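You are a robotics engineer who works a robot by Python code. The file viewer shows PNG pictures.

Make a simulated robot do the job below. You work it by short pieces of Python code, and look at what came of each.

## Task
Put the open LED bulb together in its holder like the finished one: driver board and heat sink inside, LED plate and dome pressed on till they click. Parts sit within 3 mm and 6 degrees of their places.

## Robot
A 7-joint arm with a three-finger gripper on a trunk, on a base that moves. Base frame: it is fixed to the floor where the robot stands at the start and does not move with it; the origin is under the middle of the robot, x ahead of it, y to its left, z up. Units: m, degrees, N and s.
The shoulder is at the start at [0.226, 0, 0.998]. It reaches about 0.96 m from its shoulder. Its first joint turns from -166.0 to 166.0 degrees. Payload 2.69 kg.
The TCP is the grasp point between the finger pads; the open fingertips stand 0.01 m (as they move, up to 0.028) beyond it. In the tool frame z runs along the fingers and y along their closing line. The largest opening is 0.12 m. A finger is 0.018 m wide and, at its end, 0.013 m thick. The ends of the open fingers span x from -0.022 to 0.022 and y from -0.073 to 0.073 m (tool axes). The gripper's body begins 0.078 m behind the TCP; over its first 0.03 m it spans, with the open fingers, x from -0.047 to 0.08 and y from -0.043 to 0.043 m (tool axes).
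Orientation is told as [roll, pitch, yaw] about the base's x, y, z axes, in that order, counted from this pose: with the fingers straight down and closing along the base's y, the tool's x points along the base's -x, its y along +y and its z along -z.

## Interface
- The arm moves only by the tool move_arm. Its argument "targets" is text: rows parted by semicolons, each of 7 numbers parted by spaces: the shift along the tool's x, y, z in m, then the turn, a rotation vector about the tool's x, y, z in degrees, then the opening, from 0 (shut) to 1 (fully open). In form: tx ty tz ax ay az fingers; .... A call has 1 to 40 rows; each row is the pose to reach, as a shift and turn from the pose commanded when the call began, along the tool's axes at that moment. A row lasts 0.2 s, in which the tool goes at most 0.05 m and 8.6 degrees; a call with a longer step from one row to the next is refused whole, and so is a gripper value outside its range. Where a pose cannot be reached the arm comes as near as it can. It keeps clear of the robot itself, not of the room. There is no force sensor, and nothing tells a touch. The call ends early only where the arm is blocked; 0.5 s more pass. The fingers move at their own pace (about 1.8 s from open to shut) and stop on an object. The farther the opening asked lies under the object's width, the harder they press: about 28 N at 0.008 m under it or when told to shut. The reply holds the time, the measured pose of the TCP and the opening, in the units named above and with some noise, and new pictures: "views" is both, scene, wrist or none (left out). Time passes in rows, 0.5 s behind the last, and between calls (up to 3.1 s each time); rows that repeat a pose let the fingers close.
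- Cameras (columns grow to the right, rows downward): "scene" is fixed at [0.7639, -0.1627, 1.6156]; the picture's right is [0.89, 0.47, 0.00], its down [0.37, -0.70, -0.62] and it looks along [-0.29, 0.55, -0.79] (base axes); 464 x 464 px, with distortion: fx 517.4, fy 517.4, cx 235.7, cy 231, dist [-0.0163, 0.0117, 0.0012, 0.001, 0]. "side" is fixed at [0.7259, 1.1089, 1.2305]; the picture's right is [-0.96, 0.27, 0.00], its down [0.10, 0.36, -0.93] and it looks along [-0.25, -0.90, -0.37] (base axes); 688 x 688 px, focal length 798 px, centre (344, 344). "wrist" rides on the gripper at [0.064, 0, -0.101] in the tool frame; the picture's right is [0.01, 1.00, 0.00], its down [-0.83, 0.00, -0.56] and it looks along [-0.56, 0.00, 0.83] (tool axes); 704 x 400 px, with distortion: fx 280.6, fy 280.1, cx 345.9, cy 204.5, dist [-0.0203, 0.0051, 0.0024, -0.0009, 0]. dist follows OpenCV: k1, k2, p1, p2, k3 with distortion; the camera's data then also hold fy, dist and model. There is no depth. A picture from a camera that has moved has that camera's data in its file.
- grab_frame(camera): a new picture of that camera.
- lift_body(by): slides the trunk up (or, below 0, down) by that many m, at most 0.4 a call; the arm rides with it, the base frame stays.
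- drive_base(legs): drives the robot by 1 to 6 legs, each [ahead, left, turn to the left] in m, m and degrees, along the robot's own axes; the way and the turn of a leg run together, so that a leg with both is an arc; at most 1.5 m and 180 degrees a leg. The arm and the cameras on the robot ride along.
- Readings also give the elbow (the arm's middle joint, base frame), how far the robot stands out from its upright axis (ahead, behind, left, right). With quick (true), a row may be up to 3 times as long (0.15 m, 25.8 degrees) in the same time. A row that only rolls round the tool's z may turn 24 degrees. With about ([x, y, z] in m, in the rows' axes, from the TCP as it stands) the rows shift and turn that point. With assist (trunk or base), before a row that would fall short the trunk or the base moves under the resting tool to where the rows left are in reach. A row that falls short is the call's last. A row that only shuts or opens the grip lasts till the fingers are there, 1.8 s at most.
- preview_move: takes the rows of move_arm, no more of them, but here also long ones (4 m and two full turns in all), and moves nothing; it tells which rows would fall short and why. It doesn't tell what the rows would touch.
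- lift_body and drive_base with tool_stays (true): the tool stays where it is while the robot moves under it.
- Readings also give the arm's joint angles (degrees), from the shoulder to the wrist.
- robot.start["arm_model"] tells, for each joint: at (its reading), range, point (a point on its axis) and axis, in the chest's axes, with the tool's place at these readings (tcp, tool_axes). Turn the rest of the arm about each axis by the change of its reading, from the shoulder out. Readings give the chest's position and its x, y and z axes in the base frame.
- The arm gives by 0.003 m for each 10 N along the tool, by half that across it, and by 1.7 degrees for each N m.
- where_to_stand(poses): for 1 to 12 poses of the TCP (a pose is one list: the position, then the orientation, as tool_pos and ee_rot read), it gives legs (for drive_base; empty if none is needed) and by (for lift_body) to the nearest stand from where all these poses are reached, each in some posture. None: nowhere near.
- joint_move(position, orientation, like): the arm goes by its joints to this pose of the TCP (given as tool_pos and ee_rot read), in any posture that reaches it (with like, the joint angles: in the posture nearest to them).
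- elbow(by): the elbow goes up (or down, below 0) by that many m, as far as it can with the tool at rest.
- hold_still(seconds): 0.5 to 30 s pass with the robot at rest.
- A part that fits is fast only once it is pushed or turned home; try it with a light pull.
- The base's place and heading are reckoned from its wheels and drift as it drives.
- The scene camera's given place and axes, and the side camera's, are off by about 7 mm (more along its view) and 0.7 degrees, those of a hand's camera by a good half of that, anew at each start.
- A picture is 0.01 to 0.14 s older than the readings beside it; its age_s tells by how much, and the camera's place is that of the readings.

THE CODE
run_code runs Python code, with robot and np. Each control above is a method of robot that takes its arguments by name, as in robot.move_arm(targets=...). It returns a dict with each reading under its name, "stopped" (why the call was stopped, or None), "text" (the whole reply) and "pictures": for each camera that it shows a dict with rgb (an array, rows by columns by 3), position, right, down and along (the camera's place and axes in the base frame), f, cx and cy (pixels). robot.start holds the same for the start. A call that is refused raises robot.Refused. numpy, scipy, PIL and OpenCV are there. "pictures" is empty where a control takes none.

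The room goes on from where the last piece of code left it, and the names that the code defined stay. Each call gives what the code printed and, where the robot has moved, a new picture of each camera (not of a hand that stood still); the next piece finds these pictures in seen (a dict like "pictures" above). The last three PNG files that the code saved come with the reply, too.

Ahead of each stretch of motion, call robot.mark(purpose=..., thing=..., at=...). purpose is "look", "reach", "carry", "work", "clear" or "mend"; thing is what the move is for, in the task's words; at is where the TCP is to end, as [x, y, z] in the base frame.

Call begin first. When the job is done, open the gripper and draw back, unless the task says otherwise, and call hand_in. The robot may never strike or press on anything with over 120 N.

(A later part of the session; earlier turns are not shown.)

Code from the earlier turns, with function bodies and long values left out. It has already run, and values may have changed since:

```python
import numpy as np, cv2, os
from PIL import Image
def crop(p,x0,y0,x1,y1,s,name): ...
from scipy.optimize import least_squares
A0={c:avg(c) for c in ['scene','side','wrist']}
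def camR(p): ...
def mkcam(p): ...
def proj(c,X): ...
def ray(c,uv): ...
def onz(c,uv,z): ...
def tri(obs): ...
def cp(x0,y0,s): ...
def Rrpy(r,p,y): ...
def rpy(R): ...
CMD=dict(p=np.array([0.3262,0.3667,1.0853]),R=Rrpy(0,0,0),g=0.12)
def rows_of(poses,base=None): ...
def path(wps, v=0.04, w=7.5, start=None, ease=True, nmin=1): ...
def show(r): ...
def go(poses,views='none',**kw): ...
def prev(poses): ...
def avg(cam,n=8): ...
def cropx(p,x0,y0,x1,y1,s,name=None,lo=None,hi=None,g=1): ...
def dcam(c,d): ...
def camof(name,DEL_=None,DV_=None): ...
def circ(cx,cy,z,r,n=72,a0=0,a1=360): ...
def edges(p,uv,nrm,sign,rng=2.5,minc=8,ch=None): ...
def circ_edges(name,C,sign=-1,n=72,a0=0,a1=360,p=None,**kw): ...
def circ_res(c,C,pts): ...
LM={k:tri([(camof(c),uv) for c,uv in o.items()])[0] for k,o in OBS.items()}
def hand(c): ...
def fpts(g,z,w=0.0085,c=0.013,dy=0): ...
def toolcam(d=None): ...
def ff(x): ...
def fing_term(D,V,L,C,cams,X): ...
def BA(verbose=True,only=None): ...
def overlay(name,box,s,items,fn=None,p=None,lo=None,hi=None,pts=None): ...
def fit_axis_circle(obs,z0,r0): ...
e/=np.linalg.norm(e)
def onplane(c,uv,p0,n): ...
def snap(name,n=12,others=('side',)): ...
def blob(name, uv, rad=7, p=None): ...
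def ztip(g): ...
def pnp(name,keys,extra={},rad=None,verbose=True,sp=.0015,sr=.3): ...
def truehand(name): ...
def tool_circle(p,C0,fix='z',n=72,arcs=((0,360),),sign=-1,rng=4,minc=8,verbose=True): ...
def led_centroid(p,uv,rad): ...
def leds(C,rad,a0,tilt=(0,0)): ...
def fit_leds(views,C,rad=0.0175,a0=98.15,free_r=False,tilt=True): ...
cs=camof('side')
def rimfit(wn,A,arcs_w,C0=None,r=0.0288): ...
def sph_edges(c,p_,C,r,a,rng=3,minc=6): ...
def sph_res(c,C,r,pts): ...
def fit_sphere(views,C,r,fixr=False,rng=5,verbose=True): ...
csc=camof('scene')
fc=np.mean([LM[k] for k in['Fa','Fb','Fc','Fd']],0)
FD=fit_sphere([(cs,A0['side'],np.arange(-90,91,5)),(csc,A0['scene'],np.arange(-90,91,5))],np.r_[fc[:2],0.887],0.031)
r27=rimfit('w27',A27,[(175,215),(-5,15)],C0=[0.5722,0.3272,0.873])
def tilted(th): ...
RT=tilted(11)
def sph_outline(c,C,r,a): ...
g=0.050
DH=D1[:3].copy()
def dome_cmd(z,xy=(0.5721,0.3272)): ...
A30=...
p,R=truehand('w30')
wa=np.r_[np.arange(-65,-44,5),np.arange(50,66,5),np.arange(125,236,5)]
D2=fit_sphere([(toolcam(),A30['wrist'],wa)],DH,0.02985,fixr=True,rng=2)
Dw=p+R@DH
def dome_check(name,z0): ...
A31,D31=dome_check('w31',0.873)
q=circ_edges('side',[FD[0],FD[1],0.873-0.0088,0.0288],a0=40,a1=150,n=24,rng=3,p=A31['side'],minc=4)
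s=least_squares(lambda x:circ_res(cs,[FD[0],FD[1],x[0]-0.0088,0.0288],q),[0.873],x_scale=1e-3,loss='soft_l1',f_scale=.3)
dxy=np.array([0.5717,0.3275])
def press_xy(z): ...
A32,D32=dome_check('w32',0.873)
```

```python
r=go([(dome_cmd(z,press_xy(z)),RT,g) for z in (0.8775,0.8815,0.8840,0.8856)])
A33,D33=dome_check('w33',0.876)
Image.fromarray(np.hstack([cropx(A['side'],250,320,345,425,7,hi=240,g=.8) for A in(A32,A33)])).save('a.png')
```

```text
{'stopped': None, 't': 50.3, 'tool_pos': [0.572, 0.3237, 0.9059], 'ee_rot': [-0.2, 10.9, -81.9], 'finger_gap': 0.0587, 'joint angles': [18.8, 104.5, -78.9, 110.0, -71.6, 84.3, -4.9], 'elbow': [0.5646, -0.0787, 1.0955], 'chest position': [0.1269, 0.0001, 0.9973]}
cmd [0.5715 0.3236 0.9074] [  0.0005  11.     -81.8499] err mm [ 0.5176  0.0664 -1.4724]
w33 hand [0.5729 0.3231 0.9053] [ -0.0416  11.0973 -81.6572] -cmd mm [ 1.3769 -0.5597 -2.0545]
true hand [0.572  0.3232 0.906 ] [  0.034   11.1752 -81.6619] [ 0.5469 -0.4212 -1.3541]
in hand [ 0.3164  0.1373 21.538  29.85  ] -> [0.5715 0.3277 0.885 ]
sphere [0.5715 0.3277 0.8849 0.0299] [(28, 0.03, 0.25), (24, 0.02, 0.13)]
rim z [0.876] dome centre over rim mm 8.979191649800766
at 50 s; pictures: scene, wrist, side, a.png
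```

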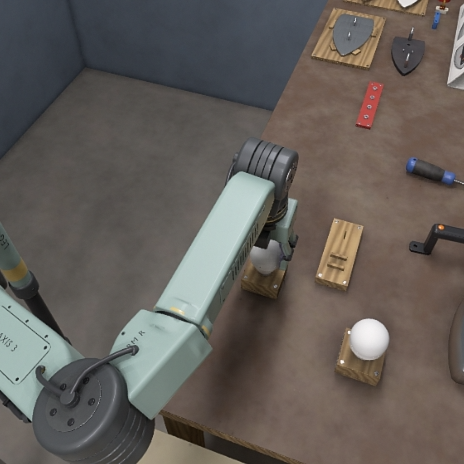

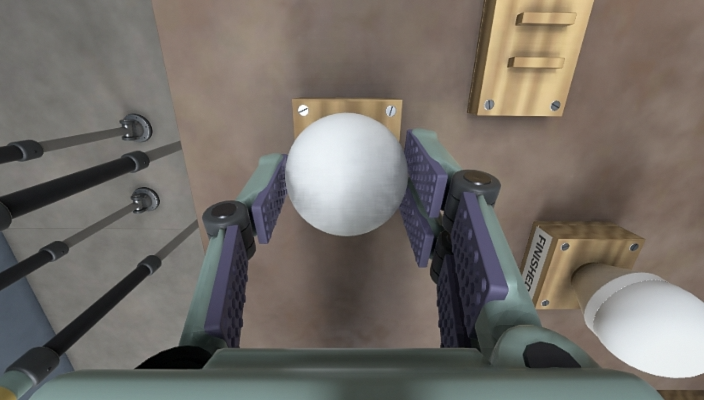

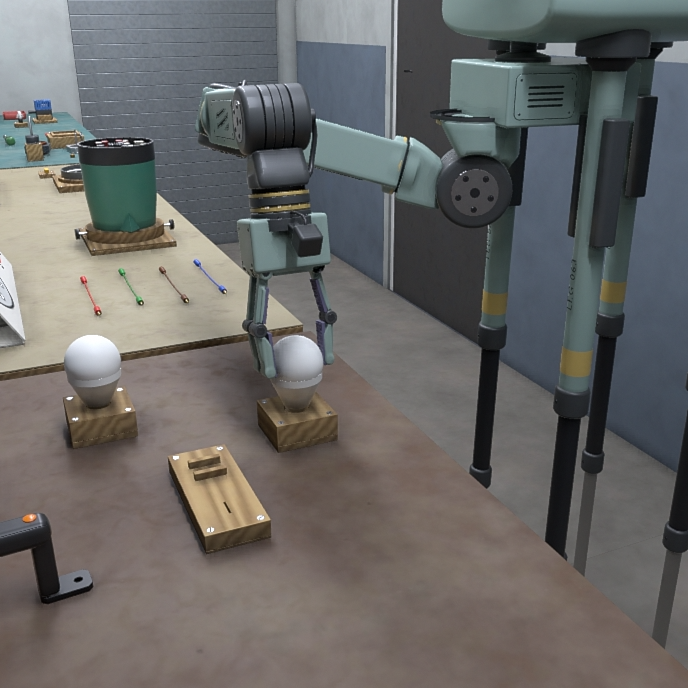

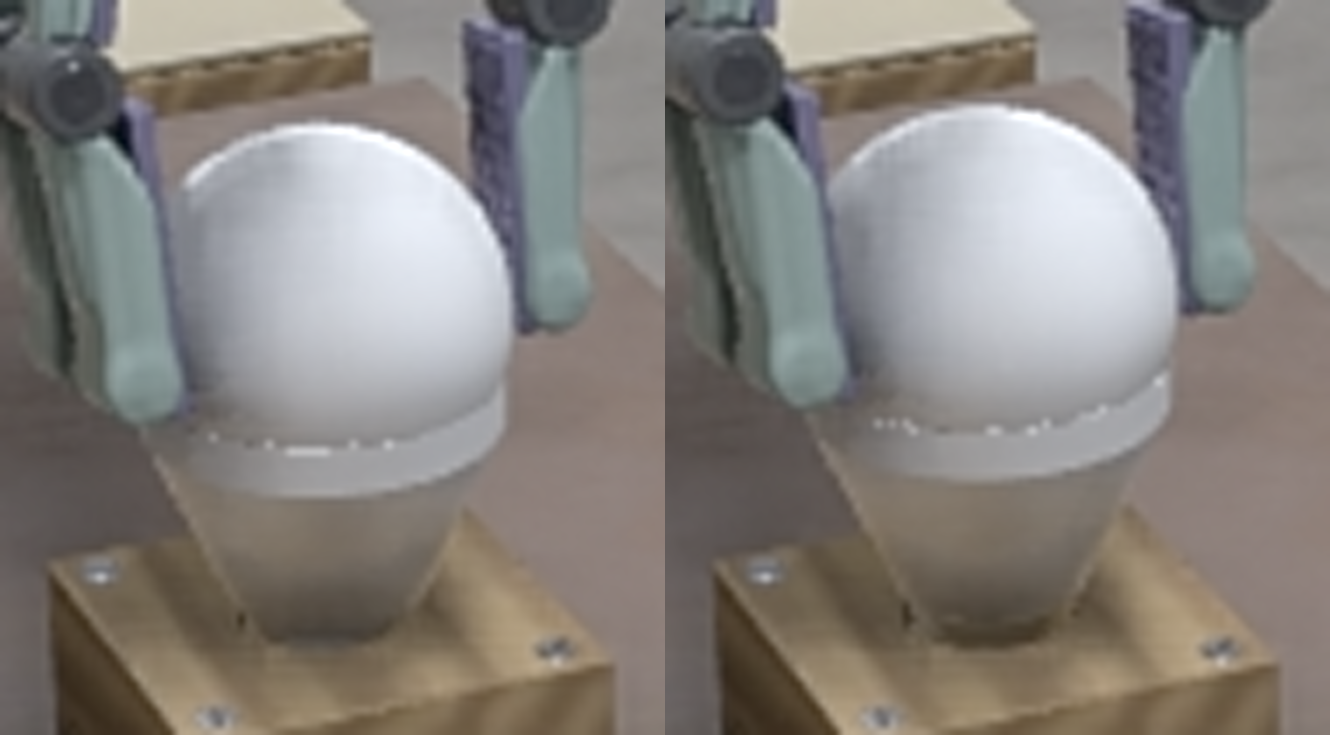

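```python
fx=(0.5721,0.3270); pe=dome_cmd(0.8820,fx); end=np.array([0.535,0.305,1.02])
robot.mark(purpose='clear',thing='finished LED bulb',at=[float(v) for v in end])
P=[(dome_cmd(0.8835,fx),RT,g),(pe,RT,g),(pe,RT,0.074)]
P+=path([(pe+[0,-0.003,0.045],RT,0.095),(end,RT,0.12)],v=0.028,start=dict(p=pe,R=RT,g=0.074))
print(np.array([np.r_[q[0],q[2]] for q in P])); pv=prev(P)
if 'every row is in reach' in pv['text']:
    r=go(P)
    A34=snap('w34',n=12,others=('side','scene'))
    sa_=np.arange(-85,86,5)
    Dn=fit_sphere([(cs,A34['side'],sa_),(csc,A34['scene'],sa_)],np.array([0.5721,0.3272,0.8822]),0.0298,fixr=True,rng=2) if False else None
    cropx(A34['side'],50,320,350,460,4,'a.png')
```

```text
[[0.5719 0.3231 0.9053 0.05  ]
 [0.5719 0.3231 0.9038 0.05  ]
 [0.5719 0.3231 0.9038 0.074 ]
 [0.5719 0.3226 0.9182 0.0811]
 [0.5719 0.3207 0.9433 0.0927]
 [0.5692 0.3178 0.9668 0.1021]
 [0.5589 0.3135 0.9894 0.1105]
 [0.5432 0.3079 1.0108 0.1175]
 [0.535  0.305  1.02   0.12  ]]
every row is in reach
{'stopped': None, 't': 53.0, 'tool_pos': [0.5348, 0.3062, 1.0209], 'ee_rot': [-0.1, 11.0, -81.9], 'finger_gap': 0.12, 'joint angles': [20.8, 112.6, -66.3, 107.7, -59.9, 92.6, -2.7], 'elbow': [0.5423, -0.0858, 1.1476], 'chest position': [0.1269, 0.0002, 0.9974]}
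cmd [0.535 0.305 1.02 ] [  0.0005  11.     -81.8499] err mm [-0.2  1.2  0.9]
w34 hand [0.5362 0.3068 1.0207] [  0.1254  11.2492 -81.7313] -cmd mm [1.1507 1.797  0.705 ]
at 53 s; pictures: scene, wrist, side, a.png
```

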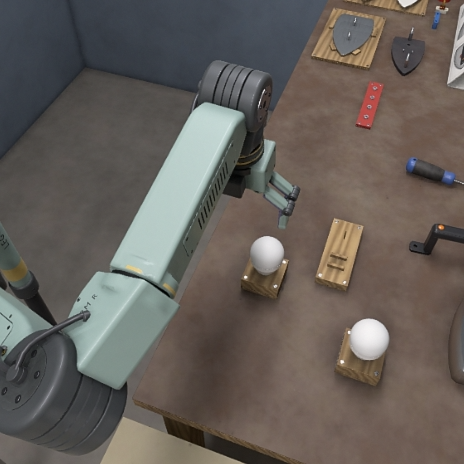

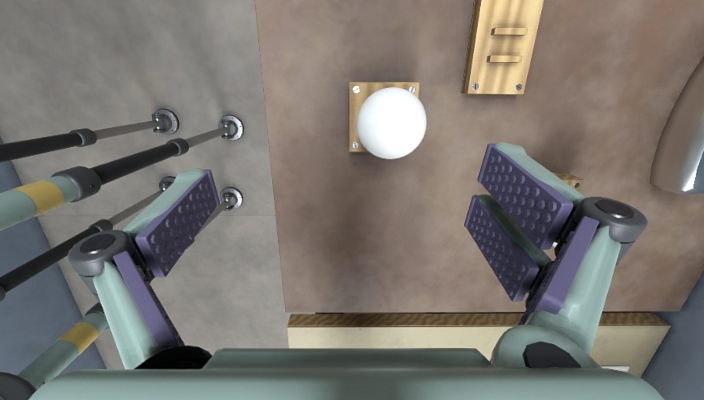

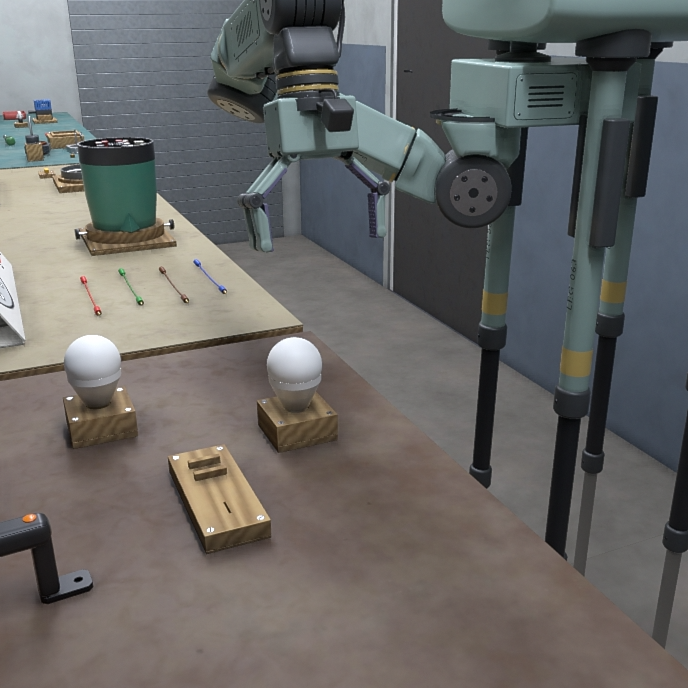

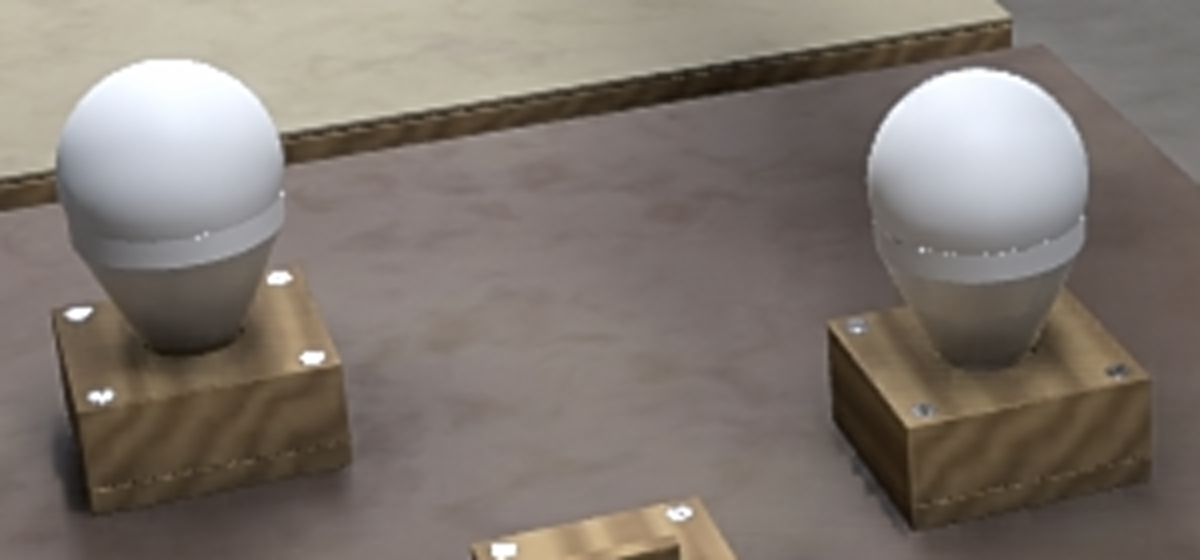

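```python
sa_=np.arange(-85,86,5); c=pnp('w34',['Hd','Ha','Ta','Tb'],verbose=False)
Dn=fit_sphere([(cs,A34['side'],sa_),(csc,A34['scene'],sa_),(camof('w34'),A34['wrist'],np.arange(70,260,5))],np.array([0.5725,0.3272,0.8822]),0.0298,fixr=True,rng=2)
Df=fit_sphere([(cs,A34['side'],sa_),(csc,A34['scene'],sa_)],FD[:3],0.0298,fixr=True,rng=2)
hc=np.mean([LM[k] for k in['Ha','Hb','Hc','Hd']],0)
print('new dome from holder centre mm',(Dn[:3]-hc)*1e3,' finished',(Df[:3]-fc)*1e3)
Image.fromarray(np.hstack([cropx(A34['side'],52,325,137,420,8,hi=240),cropx(A34['side'],253,327,338,422,8,hi=240)])).save('a.png')
d=np.abs(A34['scene']['f32']/A34['scene']['f32'][:,330:].mean()-A0['scene']['f32']/A0['scene']['f32'][:,330:].mean()).mean(2)
Image.fromarray(cv2.resize(np.clip(d*400,0,255).astype(np.uint8),None,fx=2,fy=2)).save('b.png')
```

```text
sphere [0.5729 0.3268 0.8822 0.0298] [(35, 0.06, 0.18), (35, -0.11, 0.12), (38, -0.0, 0.18)]
sphere [0.7851 0.2561 0.8822 0.0298] [(32, 0.02, 0.14), (33, -0.03, 0.12)]
new dome from holder centre mm [ 0.6009 -0.0125 51.7273]  finished [-0.0676  0.0023 51.7417]
at 53 s; pictures: a.png, b.png
```

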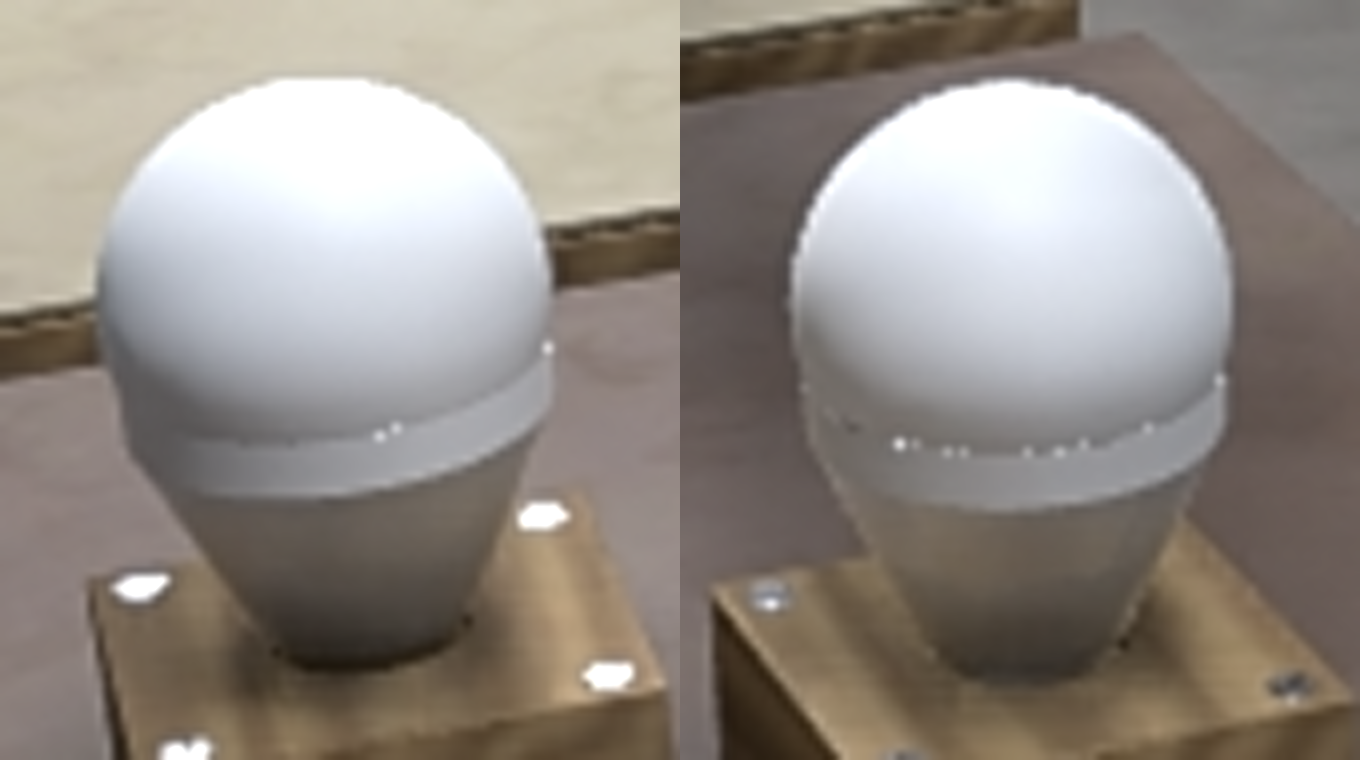

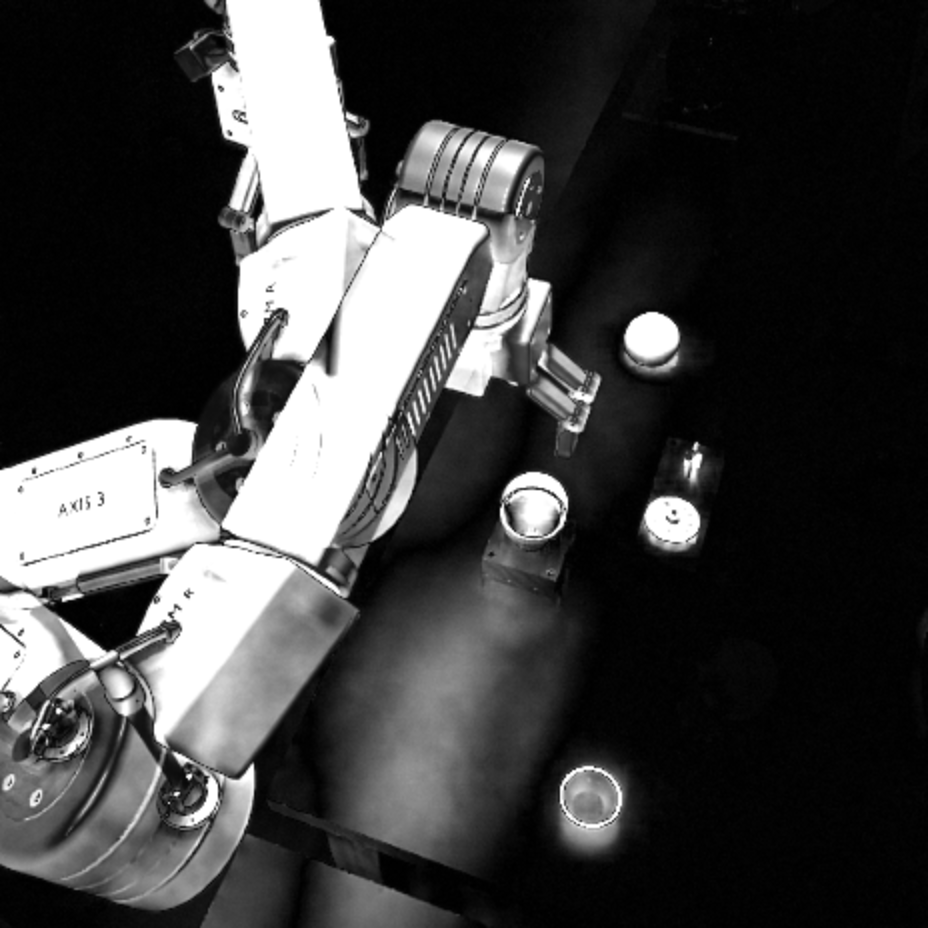

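Request:
hand_in()

```text
Handed in.
```

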